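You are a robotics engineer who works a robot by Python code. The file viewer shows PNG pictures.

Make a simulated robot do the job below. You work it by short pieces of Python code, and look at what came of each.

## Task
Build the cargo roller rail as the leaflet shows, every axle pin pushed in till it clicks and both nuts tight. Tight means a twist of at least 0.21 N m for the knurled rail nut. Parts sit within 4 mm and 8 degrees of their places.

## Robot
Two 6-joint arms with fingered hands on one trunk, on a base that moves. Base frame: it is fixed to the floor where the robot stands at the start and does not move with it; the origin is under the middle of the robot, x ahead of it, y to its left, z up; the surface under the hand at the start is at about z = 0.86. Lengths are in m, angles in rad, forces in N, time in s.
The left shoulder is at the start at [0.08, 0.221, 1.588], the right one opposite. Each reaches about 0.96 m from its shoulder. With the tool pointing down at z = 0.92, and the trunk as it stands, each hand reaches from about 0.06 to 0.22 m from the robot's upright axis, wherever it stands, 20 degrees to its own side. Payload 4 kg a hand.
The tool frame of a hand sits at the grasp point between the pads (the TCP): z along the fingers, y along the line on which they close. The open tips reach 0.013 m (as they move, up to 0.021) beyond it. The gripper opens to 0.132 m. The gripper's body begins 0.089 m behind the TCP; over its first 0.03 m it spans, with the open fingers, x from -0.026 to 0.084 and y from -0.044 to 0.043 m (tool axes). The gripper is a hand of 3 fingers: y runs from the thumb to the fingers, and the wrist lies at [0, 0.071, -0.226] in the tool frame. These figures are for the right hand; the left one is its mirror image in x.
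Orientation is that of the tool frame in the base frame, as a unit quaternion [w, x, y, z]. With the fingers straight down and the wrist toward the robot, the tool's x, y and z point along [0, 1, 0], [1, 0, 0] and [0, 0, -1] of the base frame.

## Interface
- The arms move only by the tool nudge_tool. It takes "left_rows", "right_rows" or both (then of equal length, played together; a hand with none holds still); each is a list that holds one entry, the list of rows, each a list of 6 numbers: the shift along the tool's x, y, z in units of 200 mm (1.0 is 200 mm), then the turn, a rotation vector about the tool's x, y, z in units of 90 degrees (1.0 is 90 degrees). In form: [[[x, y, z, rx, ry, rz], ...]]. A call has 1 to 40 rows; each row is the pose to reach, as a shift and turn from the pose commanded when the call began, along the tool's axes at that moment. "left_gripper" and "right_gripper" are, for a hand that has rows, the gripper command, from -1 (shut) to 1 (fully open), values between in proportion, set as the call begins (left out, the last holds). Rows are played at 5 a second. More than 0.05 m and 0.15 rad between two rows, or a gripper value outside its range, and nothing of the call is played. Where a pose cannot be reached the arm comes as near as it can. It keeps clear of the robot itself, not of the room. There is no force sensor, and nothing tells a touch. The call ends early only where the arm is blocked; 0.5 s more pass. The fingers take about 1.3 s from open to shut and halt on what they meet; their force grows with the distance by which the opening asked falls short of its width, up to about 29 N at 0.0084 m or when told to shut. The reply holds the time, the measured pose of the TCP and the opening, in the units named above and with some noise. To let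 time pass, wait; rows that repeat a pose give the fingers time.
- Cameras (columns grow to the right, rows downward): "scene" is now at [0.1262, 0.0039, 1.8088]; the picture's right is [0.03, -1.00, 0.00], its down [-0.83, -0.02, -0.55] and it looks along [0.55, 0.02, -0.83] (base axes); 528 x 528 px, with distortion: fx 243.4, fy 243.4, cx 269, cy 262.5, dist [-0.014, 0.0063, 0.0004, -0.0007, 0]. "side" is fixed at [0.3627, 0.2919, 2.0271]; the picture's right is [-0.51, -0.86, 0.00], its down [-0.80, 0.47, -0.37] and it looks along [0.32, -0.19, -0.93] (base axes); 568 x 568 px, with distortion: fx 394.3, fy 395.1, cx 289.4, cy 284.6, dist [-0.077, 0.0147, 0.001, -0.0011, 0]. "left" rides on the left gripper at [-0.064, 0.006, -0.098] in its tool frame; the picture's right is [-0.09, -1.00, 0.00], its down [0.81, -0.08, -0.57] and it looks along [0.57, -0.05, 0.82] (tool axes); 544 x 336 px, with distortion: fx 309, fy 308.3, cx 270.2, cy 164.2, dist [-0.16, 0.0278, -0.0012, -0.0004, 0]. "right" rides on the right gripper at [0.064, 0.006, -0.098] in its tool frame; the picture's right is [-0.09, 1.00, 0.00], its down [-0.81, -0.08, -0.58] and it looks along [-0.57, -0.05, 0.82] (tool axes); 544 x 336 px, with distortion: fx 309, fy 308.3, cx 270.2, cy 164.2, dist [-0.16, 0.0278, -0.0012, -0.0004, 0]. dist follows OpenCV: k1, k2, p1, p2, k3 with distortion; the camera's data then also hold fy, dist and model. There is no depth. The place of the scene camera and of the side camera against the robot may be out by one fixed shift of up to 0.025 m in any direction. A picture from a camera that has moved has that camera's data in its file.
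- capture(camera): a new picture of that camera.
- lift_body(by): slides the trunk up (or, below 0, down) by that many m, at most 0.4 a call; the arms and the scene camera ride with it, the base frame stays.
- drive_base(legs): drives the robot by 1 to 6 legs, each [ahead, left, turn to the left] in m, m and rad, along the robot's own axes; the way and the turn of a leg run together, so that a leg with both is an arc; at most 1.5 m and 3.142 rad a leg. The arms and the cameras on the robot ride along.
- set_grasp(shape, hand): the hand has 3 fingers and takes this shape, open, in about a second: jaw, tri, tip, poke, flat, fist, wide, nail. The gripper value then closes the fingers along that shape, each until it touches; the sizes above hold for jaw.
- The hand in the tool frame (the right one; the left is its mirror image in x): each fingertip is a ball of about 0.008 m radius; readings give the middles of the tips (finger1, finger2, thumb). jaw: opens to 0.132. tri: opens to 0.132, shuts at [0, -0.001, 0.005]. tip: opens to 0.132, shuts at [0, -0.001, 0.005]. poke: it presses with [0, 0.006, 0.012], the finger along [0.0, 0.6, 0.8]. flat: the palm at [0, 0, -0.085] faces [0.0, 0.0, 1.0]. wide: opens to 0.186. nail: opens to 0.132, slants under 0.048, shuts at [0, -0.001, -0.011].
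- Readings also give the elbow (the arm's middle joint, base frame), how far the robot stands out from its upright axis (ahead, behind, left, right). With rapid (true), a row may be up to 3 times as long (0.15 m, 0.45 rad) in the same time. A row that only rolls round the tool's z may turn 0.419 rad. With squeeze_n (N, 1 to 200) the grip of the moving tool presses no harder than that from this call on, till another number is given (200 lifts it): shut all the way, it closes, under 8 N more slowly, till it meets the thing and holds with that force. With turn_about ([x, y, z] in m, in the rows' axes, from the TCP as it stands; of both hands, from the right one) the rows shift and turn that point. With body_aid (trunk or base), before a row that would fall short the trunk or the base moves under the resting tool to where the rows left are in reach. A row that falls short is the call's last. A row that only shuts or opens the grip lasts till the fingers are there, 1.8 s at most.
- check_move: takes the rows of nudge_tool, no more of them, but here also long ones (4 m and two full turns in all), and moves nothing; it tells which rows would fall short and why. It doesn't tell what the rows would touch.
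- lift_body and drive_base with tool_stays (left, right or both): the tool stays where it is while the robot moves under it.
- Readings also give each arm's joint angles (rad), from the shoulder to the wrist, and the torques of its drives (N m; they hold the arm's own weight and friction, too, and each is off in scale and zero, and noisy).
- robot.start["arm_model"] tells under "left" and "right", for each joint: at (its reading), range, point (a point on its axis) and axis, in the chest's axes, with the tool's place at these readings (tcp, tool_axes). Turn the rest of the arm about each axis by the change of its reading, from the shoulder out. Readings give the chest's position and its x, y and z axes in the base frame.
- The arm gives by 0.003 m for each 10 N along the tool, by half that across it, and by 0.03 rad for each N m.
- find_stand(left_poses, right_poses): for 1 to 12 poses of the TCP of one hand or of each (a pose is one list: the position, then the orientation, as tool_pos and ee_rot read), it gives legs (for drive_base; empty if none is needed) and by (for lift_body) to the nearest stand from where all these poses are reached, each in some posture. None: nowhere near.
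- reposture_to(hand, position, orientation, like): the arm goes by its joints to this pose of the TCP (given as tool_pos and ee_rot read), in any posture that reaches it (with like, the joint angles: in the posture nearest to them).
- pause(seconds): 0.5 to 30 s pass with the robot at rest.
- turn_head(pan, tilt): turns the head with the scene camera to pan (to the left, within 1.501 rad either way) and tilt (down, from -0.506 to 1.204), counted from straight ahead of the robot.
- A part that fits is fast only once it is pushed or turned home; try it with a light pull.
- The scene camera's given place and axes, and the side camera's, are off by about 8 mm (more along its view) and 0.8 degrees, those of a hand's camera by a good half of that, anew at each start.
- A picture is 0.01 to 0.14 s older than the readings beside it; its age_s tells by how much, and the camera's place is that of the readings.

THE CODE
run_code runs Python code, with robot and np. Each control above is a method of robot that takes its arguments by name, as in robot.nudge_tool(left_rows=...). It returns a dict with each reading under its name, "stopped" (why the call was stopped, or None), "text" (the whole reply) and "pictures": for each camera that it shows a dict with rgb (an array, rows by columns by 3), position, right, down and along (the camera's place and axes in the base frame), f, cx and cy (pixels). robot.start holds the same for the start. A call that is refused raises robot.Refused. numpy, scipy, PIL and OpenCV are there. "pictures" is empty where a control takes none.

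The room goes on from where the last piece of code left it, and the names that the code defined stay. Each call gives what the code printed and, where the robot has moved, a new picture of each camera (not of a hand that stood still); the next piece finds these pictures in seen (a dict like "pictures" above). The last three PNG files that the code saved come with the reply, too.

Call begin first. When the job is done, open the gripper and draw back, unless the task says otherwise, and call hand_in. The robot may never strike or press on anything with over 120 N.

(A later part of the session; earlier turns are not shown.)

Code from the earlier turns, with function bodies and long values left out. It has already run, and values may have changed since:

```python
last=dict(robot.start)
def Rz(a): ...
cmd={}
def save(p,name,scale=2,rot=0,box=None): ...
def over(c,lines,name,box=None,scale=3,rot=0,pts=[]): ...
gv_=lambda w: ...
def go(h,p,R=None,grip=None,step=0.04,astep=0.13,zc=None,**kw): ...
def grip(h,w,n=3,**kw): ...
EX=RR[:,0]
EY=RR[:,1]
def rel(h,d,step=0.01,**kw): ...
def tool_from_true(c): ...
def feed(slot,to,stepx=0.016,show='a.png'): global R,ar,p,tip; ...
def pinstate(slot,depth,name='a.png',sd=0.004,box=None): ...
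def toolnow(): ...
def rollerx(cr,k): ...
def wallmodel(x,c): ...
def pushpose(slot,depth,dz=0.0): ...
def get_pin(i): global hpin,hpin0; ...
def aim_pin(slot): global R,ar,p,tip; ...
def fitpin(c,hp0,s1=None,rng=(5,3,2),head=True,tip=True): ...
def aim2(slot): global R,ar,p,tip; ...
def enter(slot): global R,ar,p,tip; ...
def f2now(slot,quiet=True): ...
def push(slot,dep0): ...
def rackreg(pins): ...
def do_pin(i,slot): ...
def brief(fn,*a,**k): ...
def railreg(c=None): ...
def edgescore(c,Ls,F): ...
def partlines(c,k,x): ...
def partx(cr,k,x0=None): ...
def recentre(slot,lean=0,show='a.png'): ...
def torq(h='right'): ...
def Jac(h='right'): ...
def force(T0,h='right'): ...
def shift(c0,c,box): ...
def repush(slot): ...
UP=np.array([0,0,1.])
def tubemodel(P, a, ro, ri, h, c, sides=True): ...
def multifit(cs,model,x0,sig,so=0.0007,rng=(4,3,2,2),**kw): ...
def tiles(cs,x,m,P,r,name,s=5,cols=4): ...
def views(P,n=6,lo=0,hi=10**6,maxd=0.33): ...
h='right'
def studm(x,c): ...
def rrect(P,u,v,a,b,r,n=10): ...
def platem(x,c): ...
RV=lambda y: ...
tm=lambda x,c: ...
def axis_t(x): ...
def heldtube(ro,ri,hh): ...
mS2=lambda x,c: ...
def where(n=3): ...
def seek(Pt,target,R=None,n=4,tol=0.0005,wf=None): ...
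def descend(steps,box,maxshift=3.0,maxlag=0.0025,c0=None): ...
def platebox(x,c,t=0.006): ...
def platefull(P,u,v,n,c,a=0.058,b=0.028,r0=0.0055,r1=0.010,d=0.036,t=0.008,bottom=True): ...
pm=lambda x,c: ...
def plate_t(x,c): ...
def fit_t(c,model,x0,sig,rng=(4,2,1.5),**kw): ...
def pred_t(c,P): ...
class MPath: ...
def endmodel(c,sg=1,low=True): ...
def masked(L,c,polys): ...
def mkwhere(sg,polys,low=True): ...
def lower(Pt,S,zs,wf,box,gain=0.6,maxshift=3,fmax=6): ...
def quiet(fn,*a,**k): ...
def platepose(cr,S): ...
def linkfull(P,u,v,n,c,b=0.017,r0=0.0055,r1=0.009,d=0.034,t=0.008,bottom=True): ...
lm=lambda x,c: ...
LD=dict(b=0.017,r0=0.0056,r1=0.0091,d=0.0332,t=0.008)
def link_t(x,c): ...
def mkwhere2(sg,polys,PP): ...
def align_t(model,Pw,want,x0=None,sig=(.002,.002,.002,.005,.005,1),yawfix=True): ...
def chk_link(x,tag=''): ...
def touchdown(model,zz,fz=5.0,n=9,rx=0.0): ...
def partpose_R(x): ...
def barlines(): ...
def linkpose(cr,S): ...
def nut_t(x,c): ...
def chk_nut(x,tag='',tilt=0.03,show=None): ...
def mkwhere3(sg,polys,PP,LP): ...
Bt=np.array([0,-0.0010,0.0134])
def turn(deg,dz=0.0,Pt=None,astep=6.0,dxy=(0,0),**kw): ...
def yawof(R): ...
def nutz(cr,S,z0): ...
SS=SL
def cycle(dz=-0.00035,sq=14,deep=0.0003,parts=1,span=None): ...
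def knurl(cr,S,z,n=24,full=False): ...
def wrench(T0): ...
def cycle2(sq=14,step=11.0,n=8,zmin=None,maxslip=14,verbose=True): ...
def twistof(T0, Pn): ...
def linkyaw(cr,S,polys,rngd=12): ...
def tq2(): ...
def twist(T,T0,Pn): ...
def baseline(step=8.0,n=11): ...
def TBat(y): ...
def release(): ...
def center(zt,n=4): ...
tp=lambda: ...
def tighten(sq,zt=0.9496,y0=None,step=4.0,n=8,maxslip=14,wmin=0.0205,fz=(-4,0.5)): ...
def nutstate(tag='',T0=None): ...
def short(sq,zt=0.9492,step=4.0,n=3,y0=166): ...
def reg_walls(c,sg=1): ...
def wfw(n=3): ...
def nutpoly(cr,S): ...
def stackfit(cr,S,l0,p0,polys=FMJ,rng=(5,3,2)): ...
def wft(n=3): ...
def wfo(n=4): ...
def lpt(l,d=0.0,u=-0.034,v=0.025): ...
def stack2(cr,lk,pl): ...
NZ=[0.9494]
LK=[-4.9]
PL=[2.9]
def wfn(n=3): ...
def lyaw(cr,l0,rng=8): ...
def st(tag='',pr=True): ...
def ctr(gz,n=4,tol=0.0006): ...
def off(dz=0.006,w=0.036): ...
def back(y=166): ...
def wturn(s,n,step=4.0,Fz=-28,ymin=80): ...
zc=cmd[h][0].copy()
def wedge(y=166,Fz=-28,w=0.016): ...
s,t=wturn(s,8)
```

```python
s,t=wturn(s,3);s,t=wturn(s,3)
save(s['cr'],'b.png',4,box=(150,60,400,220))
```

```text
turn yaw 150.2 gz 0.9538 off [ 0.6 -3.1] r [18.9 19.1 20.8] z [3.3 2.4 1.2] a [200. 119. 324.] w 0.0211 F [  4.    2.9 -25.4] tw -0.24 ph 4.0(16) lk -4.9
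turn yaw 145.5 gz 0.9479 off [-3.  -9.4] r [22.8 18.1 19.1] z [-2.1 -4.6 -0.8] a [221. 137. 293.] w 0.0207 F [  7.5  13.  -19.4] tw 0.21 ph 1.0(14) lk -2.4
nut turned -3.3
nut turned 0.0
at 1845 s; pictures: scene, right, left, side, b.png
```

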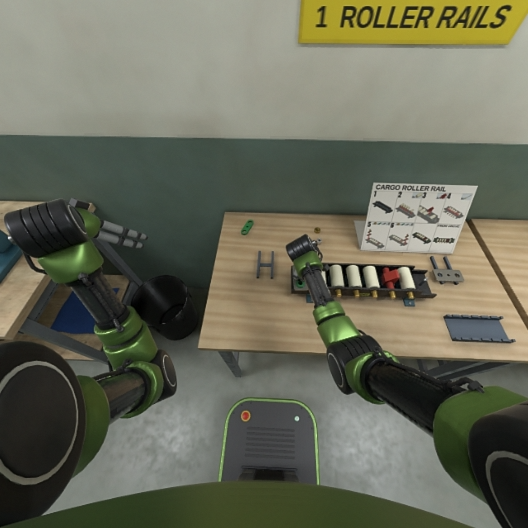

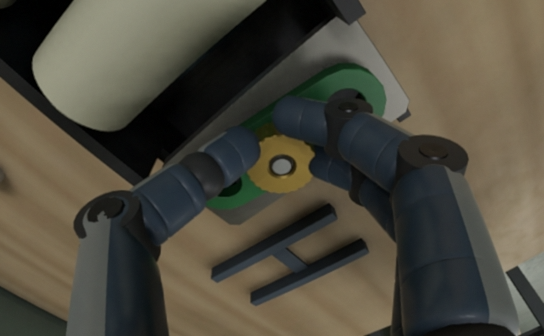

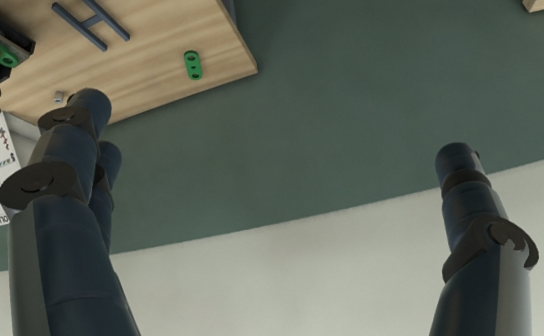

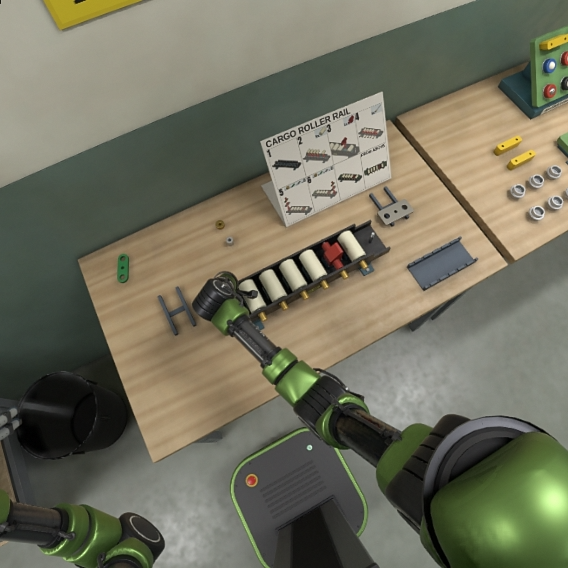

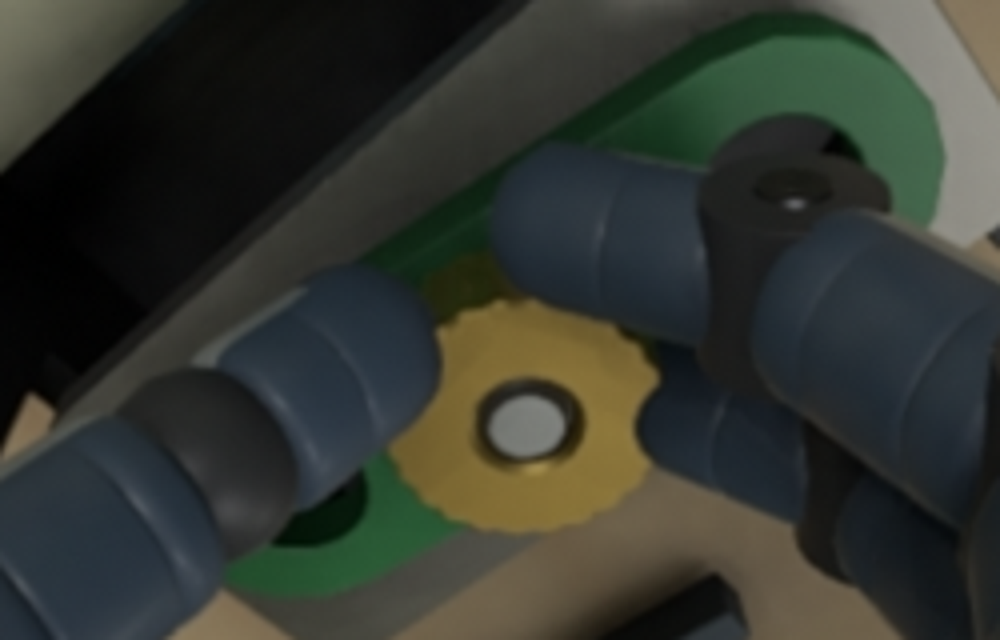

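```python
rel(h,[0,0,0.010],step=0.004);s=st('up')
go(h,cmd[h][0]+[0,0,0.012],grip=gv_(0.04),step=0.004);s=st('up')
back(166);grip(h,0.06,3);s=ctr(0.965);s=st('open')
lk,pl=stack2(s['cr'],LK[0],PL[0]);print(lk,pl,nutz(s['cr'],SS,0.9494))
cr=s['cr']
over(cr,linkfull(np.r_[SS[:2],0.9365],Rz(lk)@EX,Rz(lk)@EY,UP,cr,**LD)+platefull(np.r_[SS[:2],0.9286],Rz(pl)@EX,Rz(pl)@EY,UP,cr,bottom=False)[3:]+endmodel(cr,1,False),'a.png',None,2)
```

```text
up yaw 145.9 gz 0.9495 off [-2.1 -5.4] r [21.7 17.8 18.6] z [-2.3 -3.7 -2. ] a [203. 129. 310.] w 0.0177 F [ 2.   4.8 -1.6] tw 0.04 ph 13.5(15) lk -2.9
up yaw 146.0 gz 0.9632 off [-1.6 -3.1] r [32.8 29.3 28.3] z [11.4 11.4  9.8] a [176. 129. 320.] w 0.0407 F [ 0.1 -0.1 -0.4] tw -0.00 ph 13.6(22) lk -3.4
open yaw 166.0 gz 0.9651 off [-0.4 -0.1] r [40.1 39.1 38.1] z [13.6 13.6 11.5] a [183. 148. 346.] w 0.0597 F [-0.1  0.1  0.2] tw 0.01 ph 13.7(31) lk -3.4
-3.277777205007702 2.692598109642758 0.9495609602538546
at 1854 s; pictures: scene, right, left, side, a.png
```

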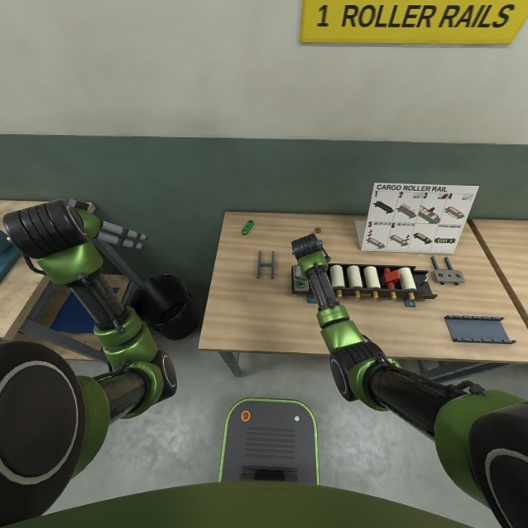

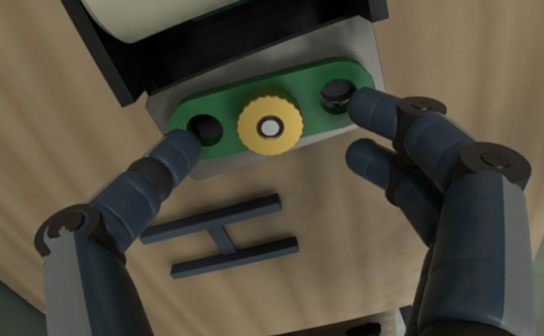

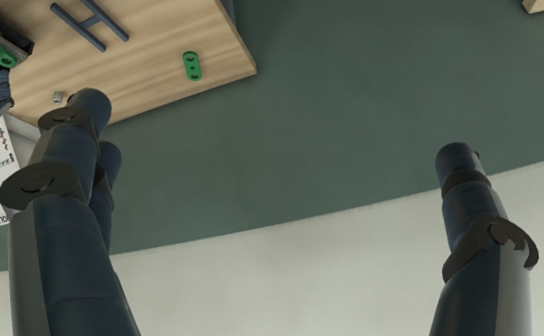

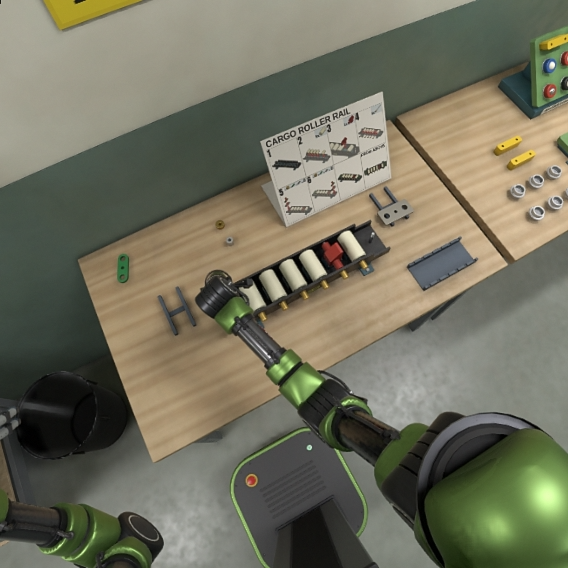

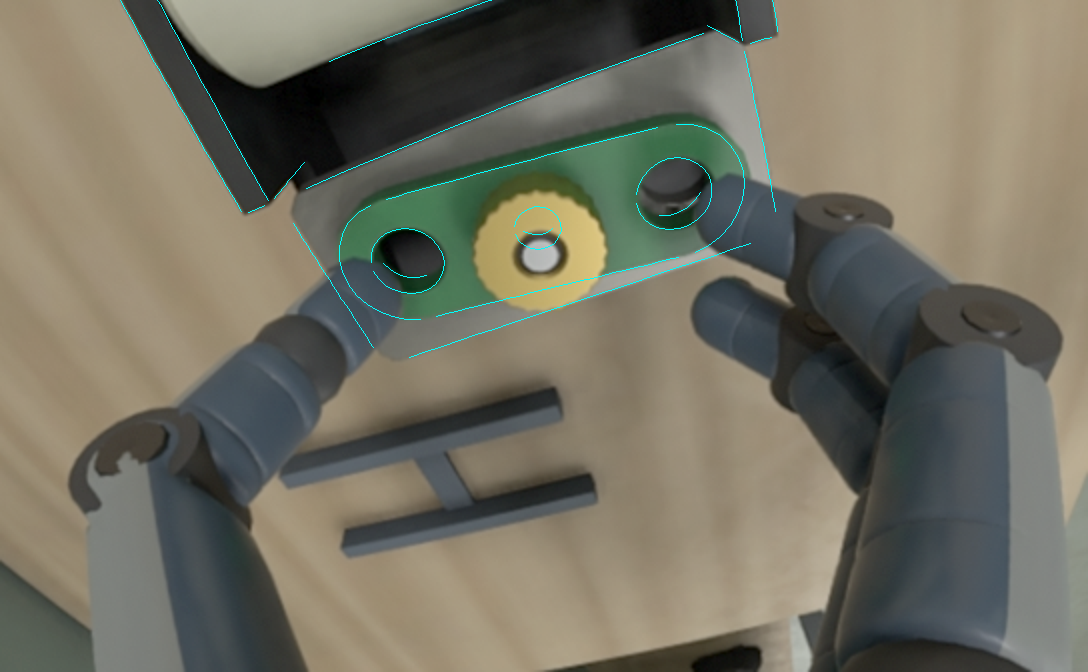

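```python
s=wedge(150,Fz=-30,w=0.012);s,t=wturn(s,4,Fz=-32)
```

```text
over yaw 150.0 gz 0.9620 off [ 2. -2.] r [17.8 16.2 16.8] z [10.   9.4  9.8] a [197. 107. 326.] w 0.0124 F [ 0.5  0.9 -1.6] tw 0.01 ph 13.6(13) lk -3.4
down yaw 150.1 gz 0.9617 off [ 2.3 -1.7] r [17.6 16.2 16.9] z [8.9 9.  9.4] a [195. 106. 327.] w 0.0123 F [  4.5   2.  -30.8] tw -0.03 ph 13.2(12) lk -3.4
turn yaw 146.3 gz 0.9622 off [ 1.6 -2.5] r [17.2 16.4 16.9] z [ 9.7 10.1  9.9] a [199. 105. 321.] w 0.0116 F [  4.6   3.2 -31.6] tw -0.12 ph 12.3(14) lk -3.4
turn yaw 142.0 gz 0.9621 off [ 1.4 -2.7] r [17.2 16.2 17. ] z [ 9.5 10.1  9.9] a [195. 100. 316.] w 0.0116 F [  4.6   2.8 -32.4] tw -0.06 ph 9.0(13) lk -3.4
turn yaw 138.1 gz 0.9611 off [ 1.7 -2.5] r [17.3 17.1 17. ] z [8.5 9.3 9. ] a [183.  98. 314.] w 0.0122 F [  3.4   2.9 -30.5] tw -0.07 ph 4.6(14) lk -3.4
turn yaw 134.3 gz 0.9617 off [ 0.7 -3.2] r [17.9 16.6 17. ] z [ 9.4 10.2  9.5] a [187.  97. 307.] w 0.0120 F [  4.    2.9 -32. ] tw -0.11 ph 3.8(7) lk -3.4
nut turned -9.4
at 1877 s; pictures: scene, right, side
```

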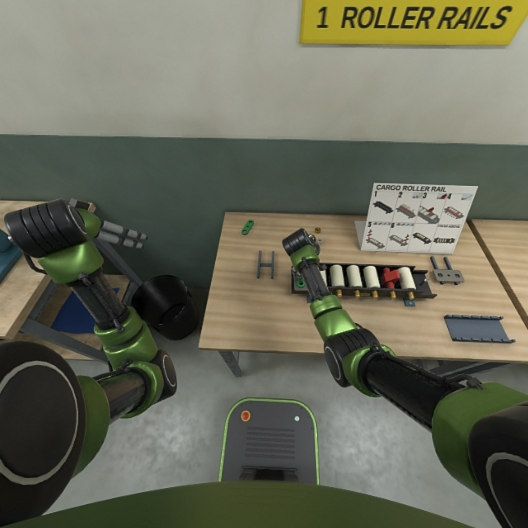

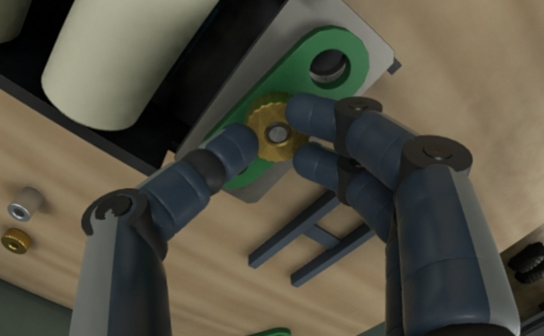

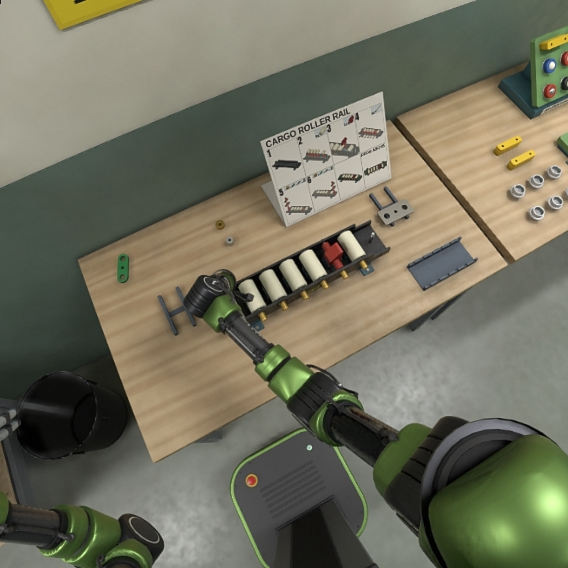

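```python
s,t=wturn(s,7,Fz=-32);
save(s['cr'],'b.png',4,box=(150,60,400,220))
```

```text
turn yaw 130.0 gz 0.9609 off [ 1.  -2.8] r [17.4 17.  17. ] z [8.5 9.1 8.6] a [176.  90. 305.] w 0.0121 F [  4.    2.8 -30.6] tw -0.09 ph 13.3(13) lk -3.4
turn yaw 126.2 gz 0.9613 off [ 0.3 -3.1] r [17.9 16.7 16.9] z [9.1 9.7 9. ] a [173.  89. 299.] w 0.0123 F [  3.3   1.4 -30.7] tw -0.11 ph 11.4(8) lk -3.4
turn yaw 122.3 gz 0.9605 off [-1.7 -1.7] r [19.7 16.1 16.2] z [6.3 9.1 7.7] a [169.  88. 294.] w 0.0124 F [  4.9  -1.7 -29.1] tw -0.08 ph 11.7(9) lk -3.4
turn yaw 118.5 gz 0.9611 off [-1.9 -1.7] r [19.7 16.1 15.7] z [6.9 8.2 9. ] a [166.  82. 289.] w 0.0120 F [  5.3  -1.4 -31.6] tw -0.05 ph 7.7(13) lk -3.4
turn yaw 114.4 gz 0.9611 off [-2.3 -1.9] r [19.9 15.7 15.9] z [7.1 8.2 9. ] a [163.  79. 284.] w 0.0110 F [  4.   -0.7 -31.1] tw -0.08 ph 5.9(9) lk -3.4
turn yaw 110.6 gz 0.9619 off [-3.  -1.8] r [20.5 15.4 16.6] z [7.8 9.1 9.6] a [160.  77. 277.] w 0.0113 F [  4.6  -0.1 -32. ] tw -0.08 ph 2.6(6) lk -3.4
turn yaw 107.4 gz 0.9642 off [-4.9 -2. ] r [22.1 14.4 17.3] z [10.  12.5 11.5] a [160.  82. 267.] w 0.0113 F [  5.3  -0.2 -32. ] tw -0.11 ph 2.3(9) lk -3.4
nut turned -16.5
at 1886 s; pictures: scene, right, side, b.png
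```

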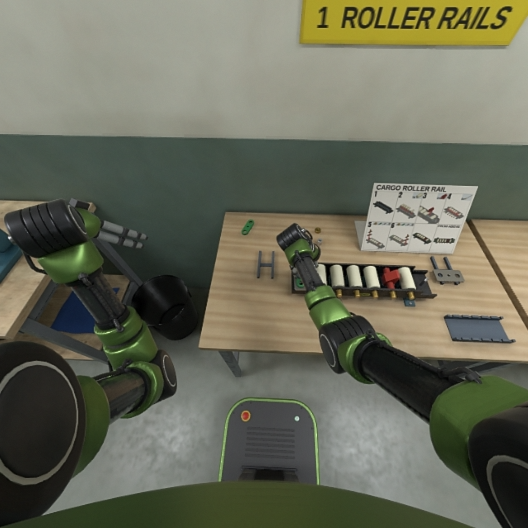

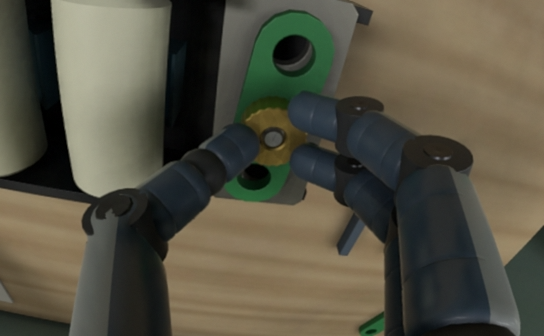

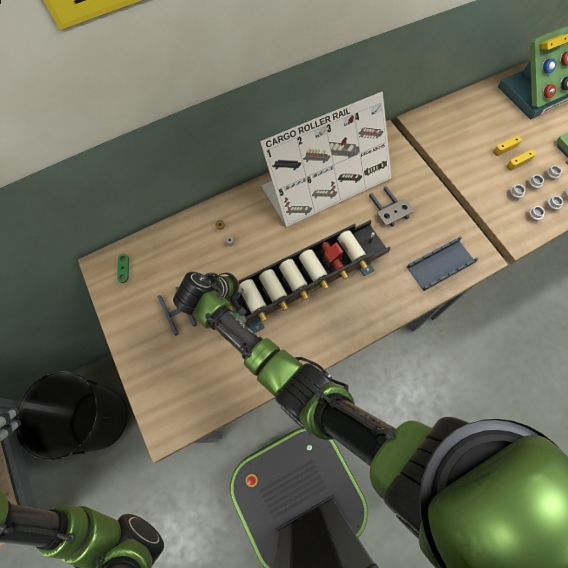

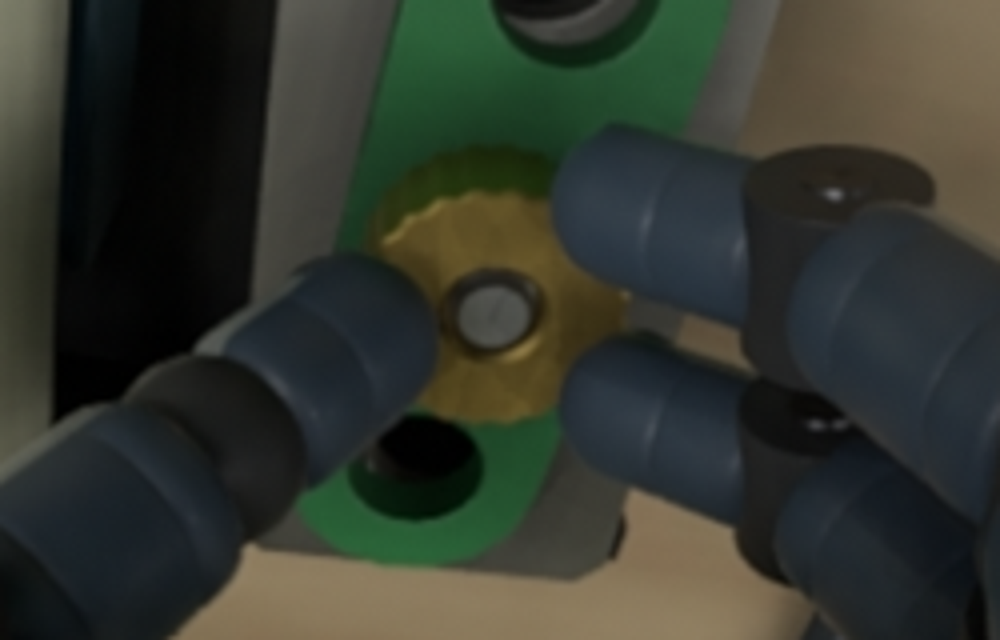

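```python
rel(h,[0,0,0.022],step=0.005);s=st('up');grip(h,0.05,3);s=st('open');back(166);s=ctr(0.963);s=st('open');s=st('open');print(nutz(s['cr'],SS,0.9494))
save(s['cr'],'b.png',4,box=(150,60,400,220))
```

```text
up yaw 106.0 gz 0.9679 off [-5.9 -3.2] r [22.4 14.5 17.9] z [14.  15.6 15.4] a [162.  81. 265.] w 0.0125 F [ 0.5 -0.1 -1. ] tw 0.02 ph 3.1(7) lk -3.4
open yaw 106.0 gz 0.9673 off [-5.8 -3.3] r [35.7 32.3 35.9] z [15.2 15.1 13.7] a [138.  97. 275.] w 0.0494 F [ 0.3 -0.  -0.5] tw -0.00 ph 3.3(20) lk -3.4
open yaw 165.9 gz 0.9628 off [-0.3 -0.2] r [34.5 35.6 33.5] z [10.8 10.7  9.2] a [187. 147. 345.] w 0.0494 F [ 0.3 -0.1 -0.5] tw 0.03 ph 3.0(30) lk -3.4
open yaw 165.9 gz 0.9628 off [-0.3 -0.2] r [34.5 35.6 33.5] z [10.8 10.7  9.2] a [187. 147. 345.] w 0.0494 F [ 0.3  0.1 -0.5] tw 0.00 ph 3.0(31) lk -3.4
0.9494669488569712
at 1896 s; pictures: scene, right, left, side, b.png
```

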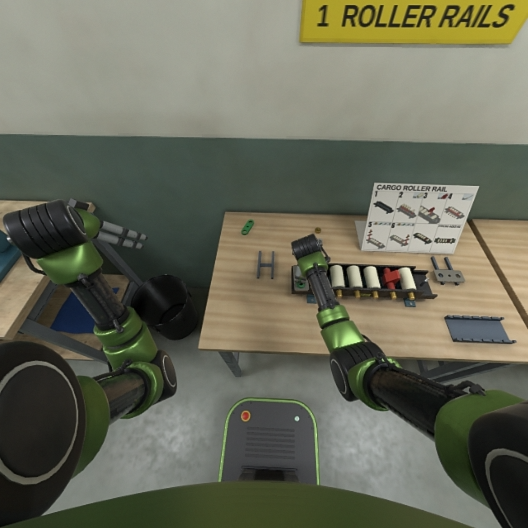

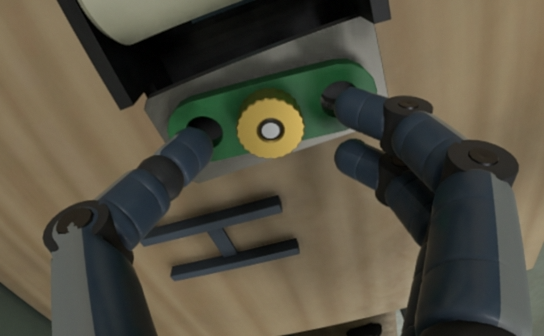

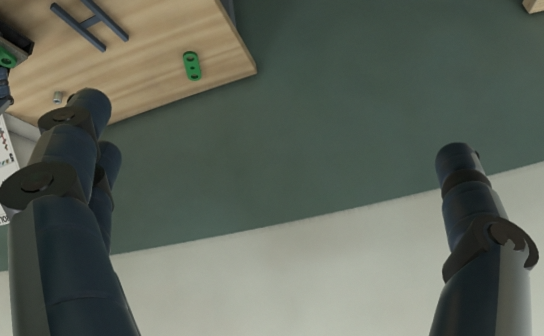

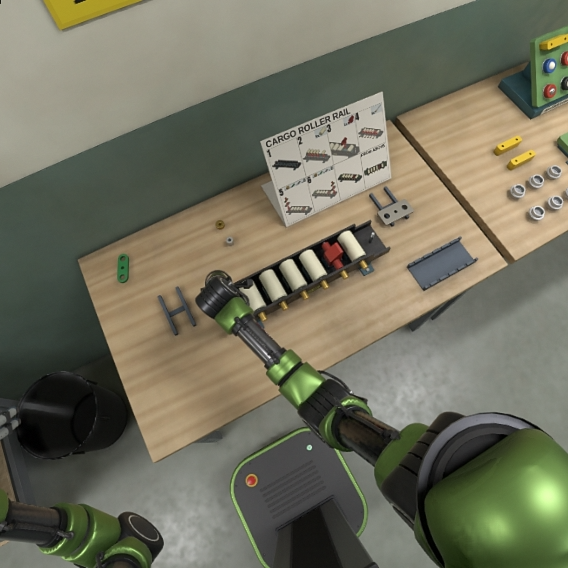

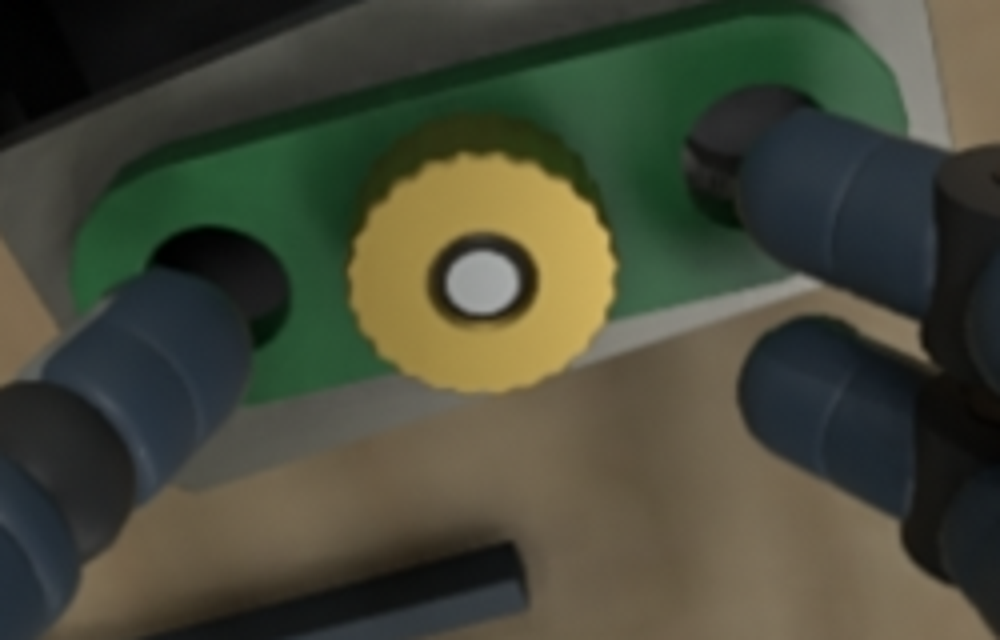

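```python
back(160);grip(h,0.034,3,squeeze_n=200);s=ctr(0.956);s=ctr(0.9523);s=st('open')
for w in(0.026,0.0225,0.019):
    grip(h,w,3);s=st('w%.1f'%(w*1000));print('      ',np.round(np.array(last['right_fingertips'])*1000,1).tolist())
save(s['cr'],'b.png',4,box=(150,60,400,220))
```

```text
open yaw 160.1 gz 0.9524 off [-0.1  0.5] r [28.6 28.  24.6] z [ 0.4  0.1 -0.6] a [184. 133. 342.] w 0.0331 F [ 0.2 -0.  -0.2] tw 0.01 ph 3.2(23) lk -2.9
w26.0 yaw 160.1 gz 0.9518 off [-0.1 -0.1] r [25.4 24.2 22.3] z [-1.4 -0.7 -1.2] a [190. 132. 338.] w 0.0257 F [-1.5  0.4  0.3] tw 0.00 ph 3.1(22) lk -3.4
       [[12.7, 21.2, 6.1], [-11.4, 20.6, 5.3], [0.9, -23.0, 4.2]]
w22.5 yaw 160.0 gz 0.9519 off [ 0.8 -0.4] r [23.  22.9 21.7] z [ 0.6 -0.5 -1.5] a [192. 129. 338.] w 0.0227 F [-3.6  1.5  0.7] tw -0.03 ph 3.1(21) lk -3.4
       [[11.9, 19.8, 4.1], [-12.0, 19.7, 5.1], [0.7, -21.5, 4.7]]
w19.0 yaw 160.0 gz 0.9515 off [ 0.9 -0.5] r [20.9 20.7 21.6] z [-0.2 -0.6 -1. ] a [196. 123. 339.] w 0.0226 F [-4.2  1.6  1.4] tw 0.02 ph 3.1(20) lk -3.4
       [[12.2, 17.3, 4.4], [-12.6, 16.9, 4.7], [0.2, -21.2, 3.7]]
at 1910 s; pictures: scene, right, side, b.png
```

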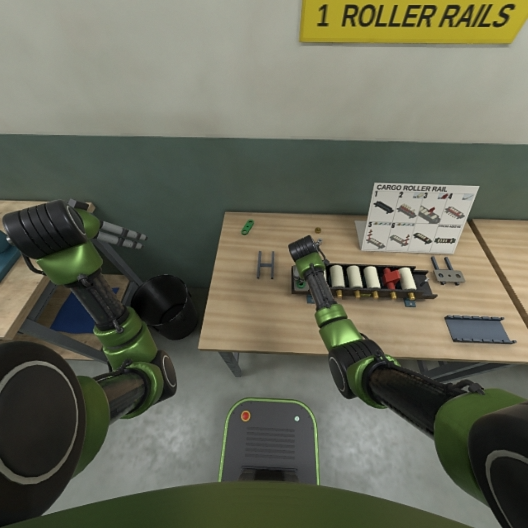

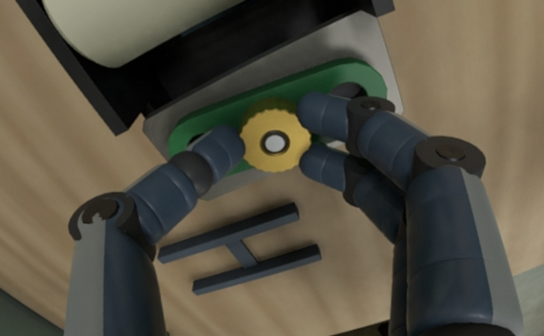

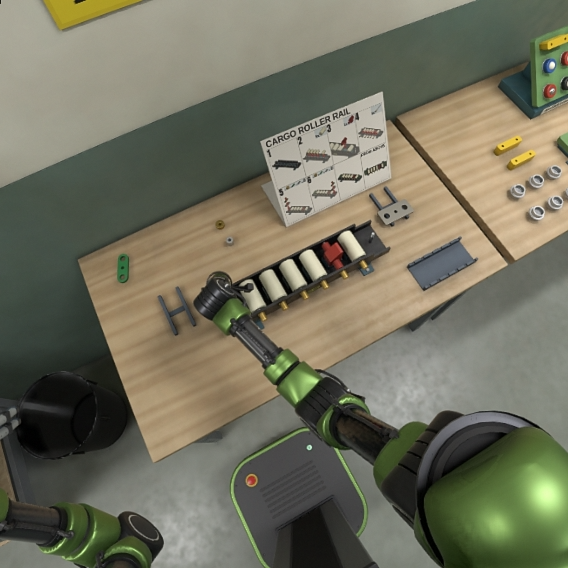

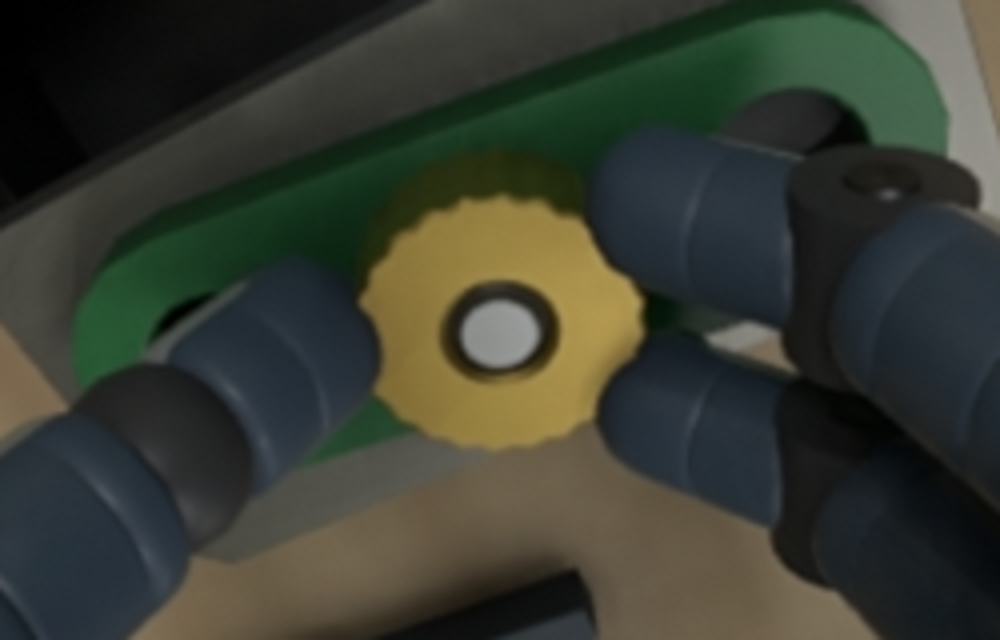

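```python
rel(h,np.r_[-0.00025*s['F'][:2],0]);s=st('bal ')
def sturn(s,n,step=3.0,stop=3,ymin=78):
    p,Rm=tool_from_true(s['cr']);Pt=Rm.T@(np.r_[SS[:2],NZ[0]]-p);tot=0;ds=[];tw=[]
    for k in range(n):
        if yawof(cmd[h][1])-step<ymin-0.5: break
        dz=0.0005 if s['F'][2]<-3 else 0
        turn(-step,dz=dz,Pt=Pt);s2=st('turn');tw.append(s2['tw'])
        d=(s2['ph']-s['ph']+step/2+7.5)%15-7.5-step/2;tot+=d;ds.append(d);s=s2
        p,Rm=tool_from_true(s['cr']);P2=Rm.T@(np.r_[SS[:2],NZ[0]]-p)
        if abs(P2[0]-Pt[0])>0.002 or s['z'].max()>3.5: print('drift',np.round((P2-Pt)*1000,1));break
        if len(ds)>=stop and sum(ds[-stop:])>-0.25*step*stop: print('slipping');break
    print('nut turned %.1f'%tot);return s,tot
s,t=sturn(s,5,stop=4)
save(s['cr'],'b.png',4,box=(150,60,400,220))
```

```text
bal  yaw 160.0 gz 0.9515 off [ 0.9 -0.5] r [21.  20.7 21.6] z [-0.2 -0.6 -0.9] a [196. 123. 339.] w 0.0226 F [-4.4  1.6  1.9] tw 0.06 ph 3.1(20) lk -3.4
turn yaw 157.1 gz 0.9515 off [ 1.4 -0.6] r [21.8 20.8 20.9] z [-1.3 -0.2 -1. ] a [192. 121. 338.] w 0.0229 F [-1.7  0.4  2.9] tw -0.06 ph 2.7(21) lk -3.4
turn yaw 154.1 gz 0.9514 off [ 1.5 -0.4] r [20.7 21.  20.9] z [-1.7 -0.5 -1.1] a [190. 117. 336.] w 0.0226 F [-2.5  1.4  3.6] tw -0.12 ph 2.2(18) lk -3.4
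turn yaw 151.4 gz 0.9516 off [ 1.4 -0.5] r [20.8 21.  20.8] z [-1.5 -0.1 -1. ] a [187. 115. 333.] w 0.0225 F [-3.1  1.9  3.3] tw -0.16 ph 1.1(15) lk -3.4
turn yaw 148.4 gz 0.9515 off [ 1.2 -0.6] r [20.9 21.  20.7] z [-1.5 -0.2 -1. ] a [184. 112. 330.] w 0.0225 F [-4.   1.9  3. ] tw -0.17 ph 13.6(16) lk -3.9
turn yaw 145.1 gz 0.9517 off [ 1.3 -0.9] r [20.8 20.8 20.9] z [-1.3  0.  -0.8] a [181. 109. 326.] w 0.0225 F [-0.2  2.4  0.3] tw -0.19 ph 12.2(14) lk -3.9
nut turned -5.8
at 1916 s; pictures: scene, right, side, b.png
```

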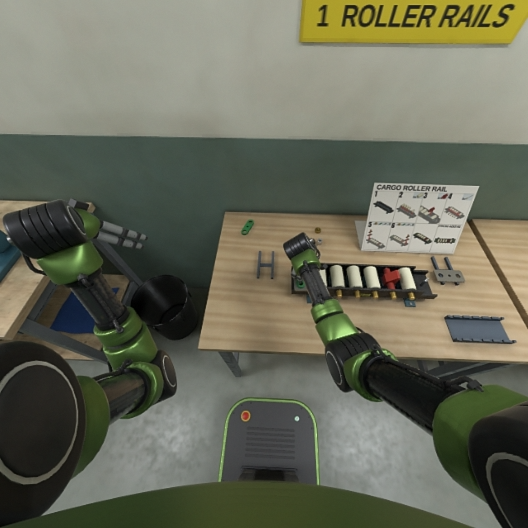

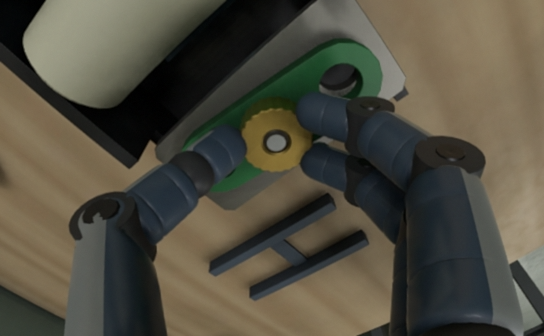

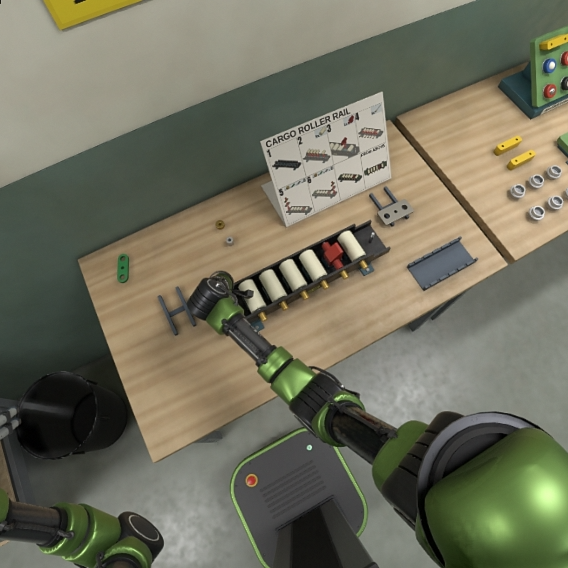

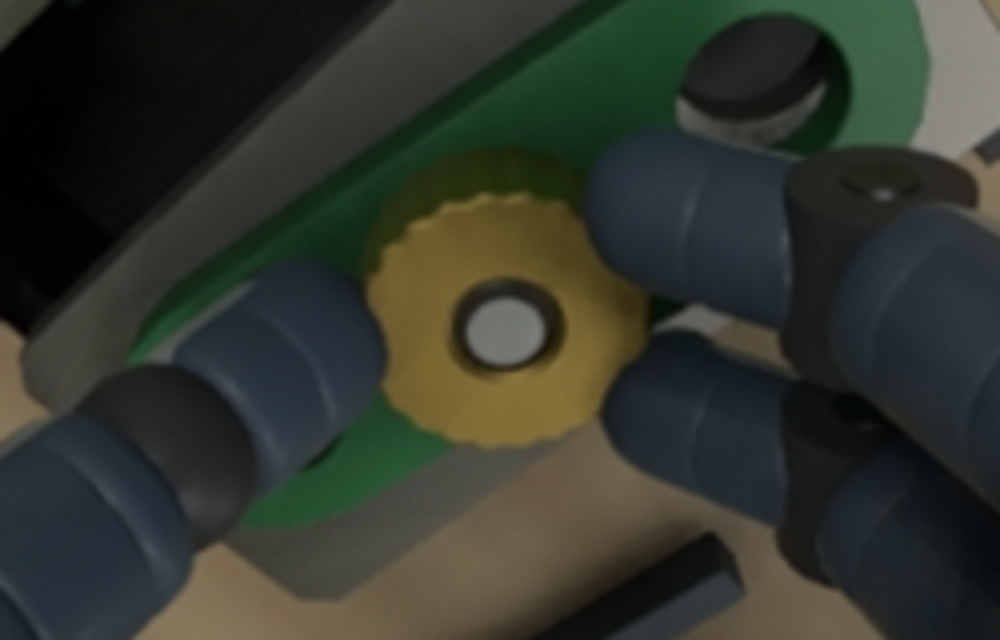

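```python
s,t=sturn(s,8,stop=4)
```

```text
turn yaw 142.5 gz 0.9512 off [ 1.5 -0.5] r [20.6 21.1 20.8] z [-1.9 -0.5 -1.2] a [178. 106. 325.] w 0.0225 F [-1.9  3.2  2.5] tw -0.20 ph 9.8(15) lk -3.4
turn yaw 139.1 gz 0.9509 off [ 1.7 -0.7] r [20.4 21.1 21. ] z [-2.4 -1.  -1.4] a [174. 102. 322.] w 0.0224 F [-0.6  3.1  2.4] tw -0.23 ph 7.3(15) lk -3.4
turn yaw 136.5 gz 0.9513 off [ 1.3 -0.8] r [20.7 21.  20.9] z [-1.8 -0.4 -1.2] a [172. 100. 318.] w 0.0223 F [-0.   3.1  0.1] tw -0.25 ph 6.1(17) lk -3.4
turn yaw 133.3 gz 0.9510 off [ 1.2 -0.9] r [20.2 20.8 20.8] z [ 0.1 -0.4 -1.4] a [170.  98. 315.] w 0.0228 F [-0.3  3.9  1.4] tw -0.27 ph 5.3(16) lk -3.9
turn yaw 130.2 gz 0.9509 off [ 1.1 -1. ] r [20.2 20.8 20.8] z [ 0.  -0.6 -1.5] a [167.  95. 312.] w 0.0228 F [-0.1  2.8  1. ] tw -0.30 ph 2.5(16) lk -3.9
turn yaw 127.2 gz 0.9516 off [ 0.8 -1.2] r [20.5 20.6 20.7] z [-0.   0.2 -0.8] a [164.  93. 308.] w 0.0223 F [-2.2  2.8  2.3] tw -0.21 ph 14.9(18) lk -3.9
turn yaw 124.2 gz 0.9513 off [ 0.9 -1.1] r [20.4 20.6 20.7] z [-0.4 -0.7 -1.1] a [160.  89. 306.] w 0.0223 F [-0.3  2.6  0.4] tw -0.27 ph 13.4(16) lk -3.4
turn yaw 121.4 gz 0.9520 off [ 0.6 -1.1] r [20.7 20.7 20.5] z [ 0.3  0.1 -0.5] a [157.  87. 302.] w 0.0218 F [-1.1  3.   0.7] tw -0.28 ph 11.3(15) lk -3.4
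nut turned -16.0
at 1925 s; pictures: scene, right, side
```

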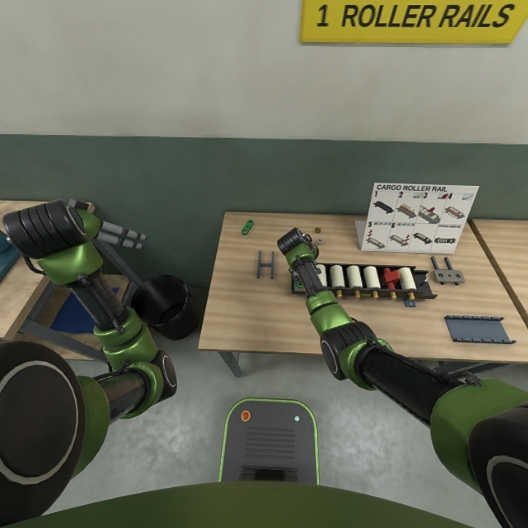

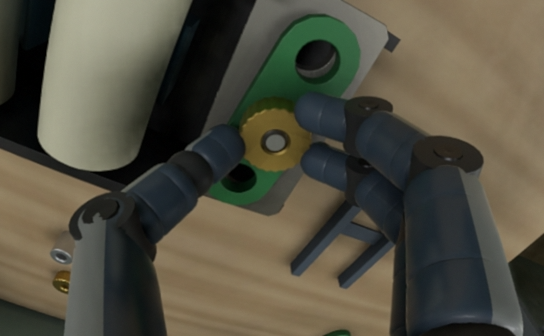

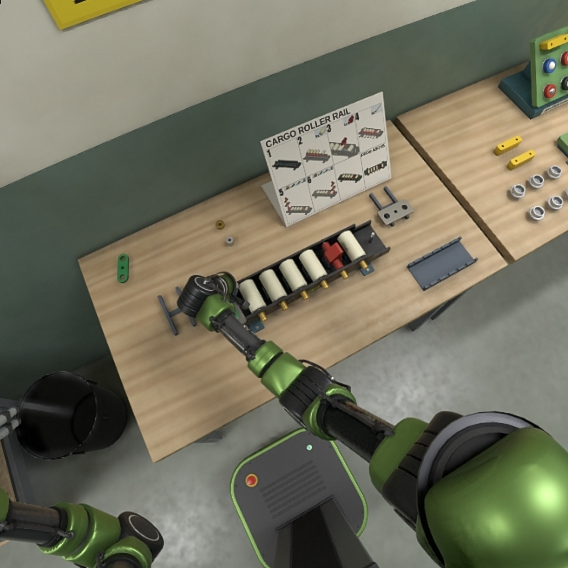

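```python
s,t=sturn(s,10,stop=4)
```

```text
turn yaw 118.4 gz 0.9520 off [-0.1 -1.3] r [20.  20.4 21.2] z [-0.5 -0.  -0.3] a [156.  86. 296.] w 0.0219 F [-1.1  3.1  0.1] tw -0.26 ph 11.1(14) lk -3.4
turn yaw 115.1 gz 0.9518 off [-0.7 -1.9] r [20.  21.6 21.6] z [ 1.  -0.  -0.6] a [157.  84. 290.] w 0.0218 F [ 1.7  3.5 -0.4] tw -0.17 ph 11.3(13) lk -3.4
turn yaw 112.3 gz 0.9522 off [-1.3 -1.8] r [20.5 21.5 20.3] z [ 1.4  0.7 -0.9] a [155.  83. 288.] w 0.0220 F [ 1.3  4.2 -0.4] tw -0.15 ph 12.0(12) lk -3.4
turn yaw 109.4 gz 0.9523 off [-1.6 -1.8] r [20.6 21.4 20.3] z [ 1.5  0.7 -0.8] a [153.  80. 285.] w 0.0220 F [ 3.7  4.1 -0.9] tw -0.21 ph 12.5(13) lk -3.4
drift [-2.   0.   0.3]
nut turned 1.2
at 1930 s; pictures: scene, right, side
```

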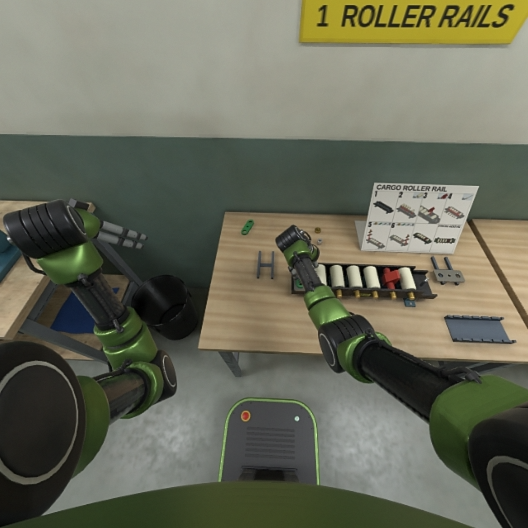

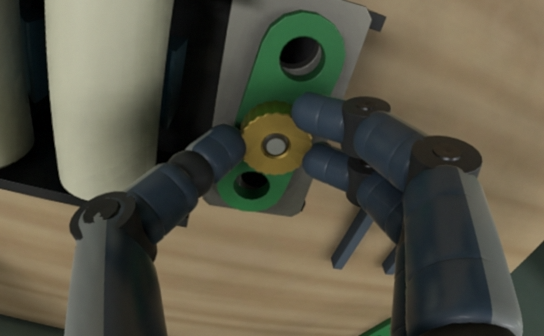

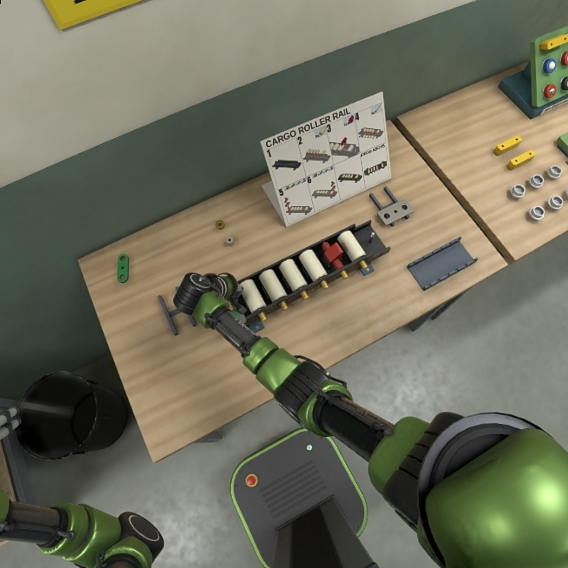

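```python
def letgo():
    go(h,cmd[h][0]+[0,0,0.001],grip=gv_(0.034),squeeze_n=200);grip(h,0.034,1);rel(h,[0,0,0.006],step=0.003)
def sgrip(y,ws,gz=0.9520):
    back(y);grip(h,0.034,1,squeeze_n=200);ctr(gz+0.004,2)
    for i in range(4):
        s=st(pr=False);p,Rm=tool_from_true(s['cr']);Bw=p+Rm@(Bt+[0,0.0019,0]);e=np.r_[SS[:2],gz-0.012]-Bw
        if (np.linalg.norm(e[:2])<0.0005 and abs(e[2])<0.0004) or i==3: break
        go(h,cmd[h][0]+0.8*e,step=0.004)
    s=st('open')
    for w in ws: grip(h,w,3);s=st('w%.1f'%(w*1000))
    return s
letgo();s=sgrip(160,(0.0225,0.0155),0.9515);print(tp());s,t=sturn(s,10,stop=5)
```

```text
open yaw 160.2 gz 0.9512 off [ 1.9 -1. ] r [26.7 25.9 27.3] z [-0.7 -0.3 -1.9] a [188. 134. 338.] w 0.0343 F [-0.   0.1 -0. ] tw -0.01 ph 11.8(22) lk -3.4
w22.5 yaw 160.3 gz 0.9513 off [ 2. -1.] r [22.2 22.3 21.1] z [-1.1 -2.  -2.9] a [196. 129. 338.] w 0.0201 F [-0.1  0.3 -0. ] tw -0.02 ph 11.7(22) lk -3.4
w15.5 yaw 160.4 gz 0.9505 off [ 2.1 -1. ] r [20.  19.1 18.6] z [-0.5 -2.  -0.5] a [200. 125. 341.] w 0.0205 F [-0.9  0.1  1.7] tw 0.01 ph 11.9(21) lk -3.4
[[17.2, 3.7], [17.2, 5.3], [-16.9, 2.3]]
turn yaw 157.5 gz 0.9505 off [ 2.1 -1.2] r [19.9 18.9 18.8] z [-0.5 -2.  -0.5] a [197. 122. 338.] w 0.0205 F [0.6 0.1 1.1] tw -0.12 ph 11.8(19) lk -3.4
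turn yaw 154.4 gz 0.9505 off [ 2.2 -0.9] r [19.7 19.8 18.7] z [-0.5 -1.5 -0.4] a [193. 117. 336.] w 0.0204 F [0.5 2.3 3. ] tw -0.23 ph 10.9(16) lk -3.9
turn yaw 151.4 gz 0.9504 off [ 2.2 -0.5] r [19.7 20.  18.4] z [-0.7 -2.1 -0.5] a [188. 111. 334.] w 0.0207 F [0.9 2.4 2.7] tw -0.29 ph 10.2(14) lk -3.9
turn yaw 148.5 gz 0.9505 off [ 2.1 -0.6] r [19.7 20.  18.4] z [-0.6 -1.9 -0.3] a [185. 108. 331.] w 0.0207 F [0.6 2.7 2.8] tw -0.29 ph 7.7(12) lk -3.9
turn yaw 145.5 gz 0.9505 off [ 2.2 -0.7] r [19.6 20.4 18.5] z [-0.6 -1.1 -0.3] a [182. 106. 329.] w 0.0207 F [1.4 3.  3.1] tw -0.32 ph 5.3(11) lk -3.4
turn yaw 142.5 gz 0.9505 off [ 2.1 -0.7] r [19.6 20.5 18.4] z [-0.6 -1.1 -0.3] a [179. 103. 326.] w 0.0207 F [1.3 3.4 3.3] tw -0.32 ph 3.3(9) lk -3.9
turn yaw 139.4 gz 0.9507 off [ 1.9 -0.7] r [18.4 20.7 19.3] z [-0.7 -1.  -2.2] a [174. 100. 320.] w 0.0197 F [1.1 3.5 3.1] tw -0.40 ph 1.1(11) lk -3.9
turn yaw 136.7 gz 0.9513 off [ 1.6 -1. ] r [19.4 20.5 19.2] z [ 0.1 -0.4 -1.7] a [171.  98. 317.] w 0.0200 F [1.  1.4 3. ] tw -0.36 ph 0.3(13) lk -3.9
turn yaw 133.0 gz 0.9509 off [ 1.1 -1.6] r [18.8 20.  19.4] z [-0.2 -0.8 -2.1] a [172.  96. 311.] w 0.0200 F [2.5 3.4 2.3] tw -0.23 ph 15.0(14) lk -3.9
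turn yaw 130.0 gz 0.9507 off [ 0.6 -2.1] r [19.2 19.7 19.4] z [-0.5 -1.2 -2.1] a [171.  94. 306.] w 0.0198 F [4.  2.  2.3] tw -0.27 ph 15.0(15) lk -3.9
nut turned -11.9
at 1958 s; pictures: scene, right, side
```

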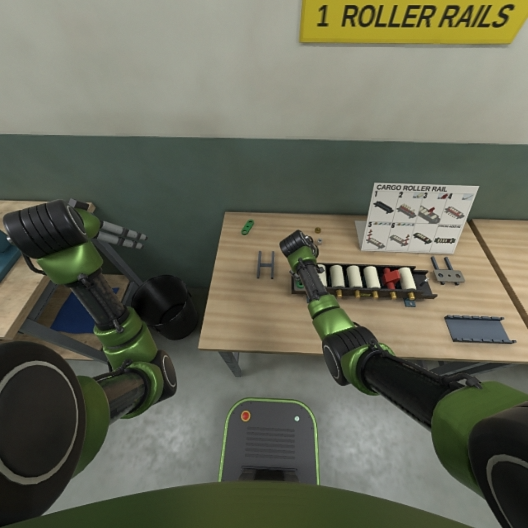

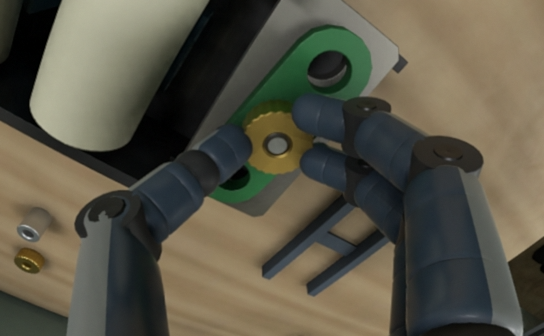

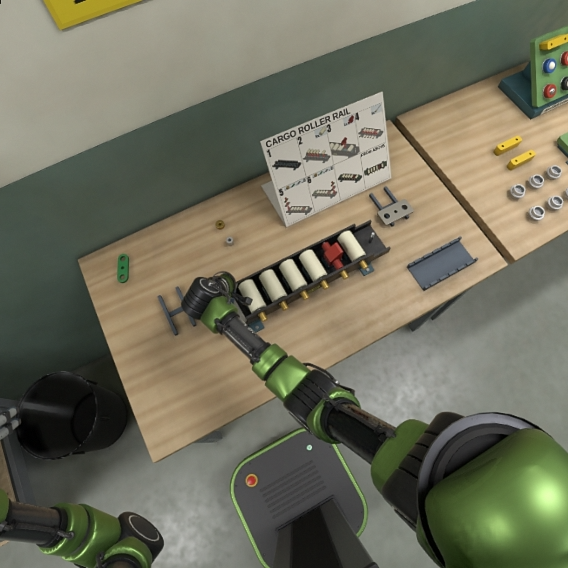

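```python
letgo();s=st('free');rel(h,[0,0,0.008]);grip(h,0.06,3);back(166);s=ctr(0.965,2);s=st('open')
lk,pl=stack2(s['cr'],LK[0],PL[0]);print(lk,pl,nutz(s['cr'],SS,0.9494));LEFTFIN=dict(ph=s['ph'],lk=lk,pl=pl,c=s['cr'])
rel(h,[0,0,0.10],step=0.03)
print(last['robot x, y, heading'],last['chest position'])
```

```text
free yaw 129.9 gz 0.9577 off [ 1.2 -2. ] r [27.7 26.1 27.6] z [6.2 4.8 5.2] a [157. 104. 309.] w 0.0341 F [-0.1  0.4  0. ] tw -0.03 ph 0.1(17) lk -3.4
open yaw 165.8 gz 0.9655 off [-0.1  0. ] r [40.7 40.5 38.7] z [14.2 14.4 11.8] a [183. 150. 346.] w 0.0595 F [-0.   0.1 -0.1] tw 0.02 ph 0.2(32) lk -3.9
-3.7965320796743653 2.532102105575721 0.9493187639673586
[0.1398, 0.3999, -0.033] [0.1437, 0.4018, 1.5582]
at 1969 s; pictures: scene, right, side
```

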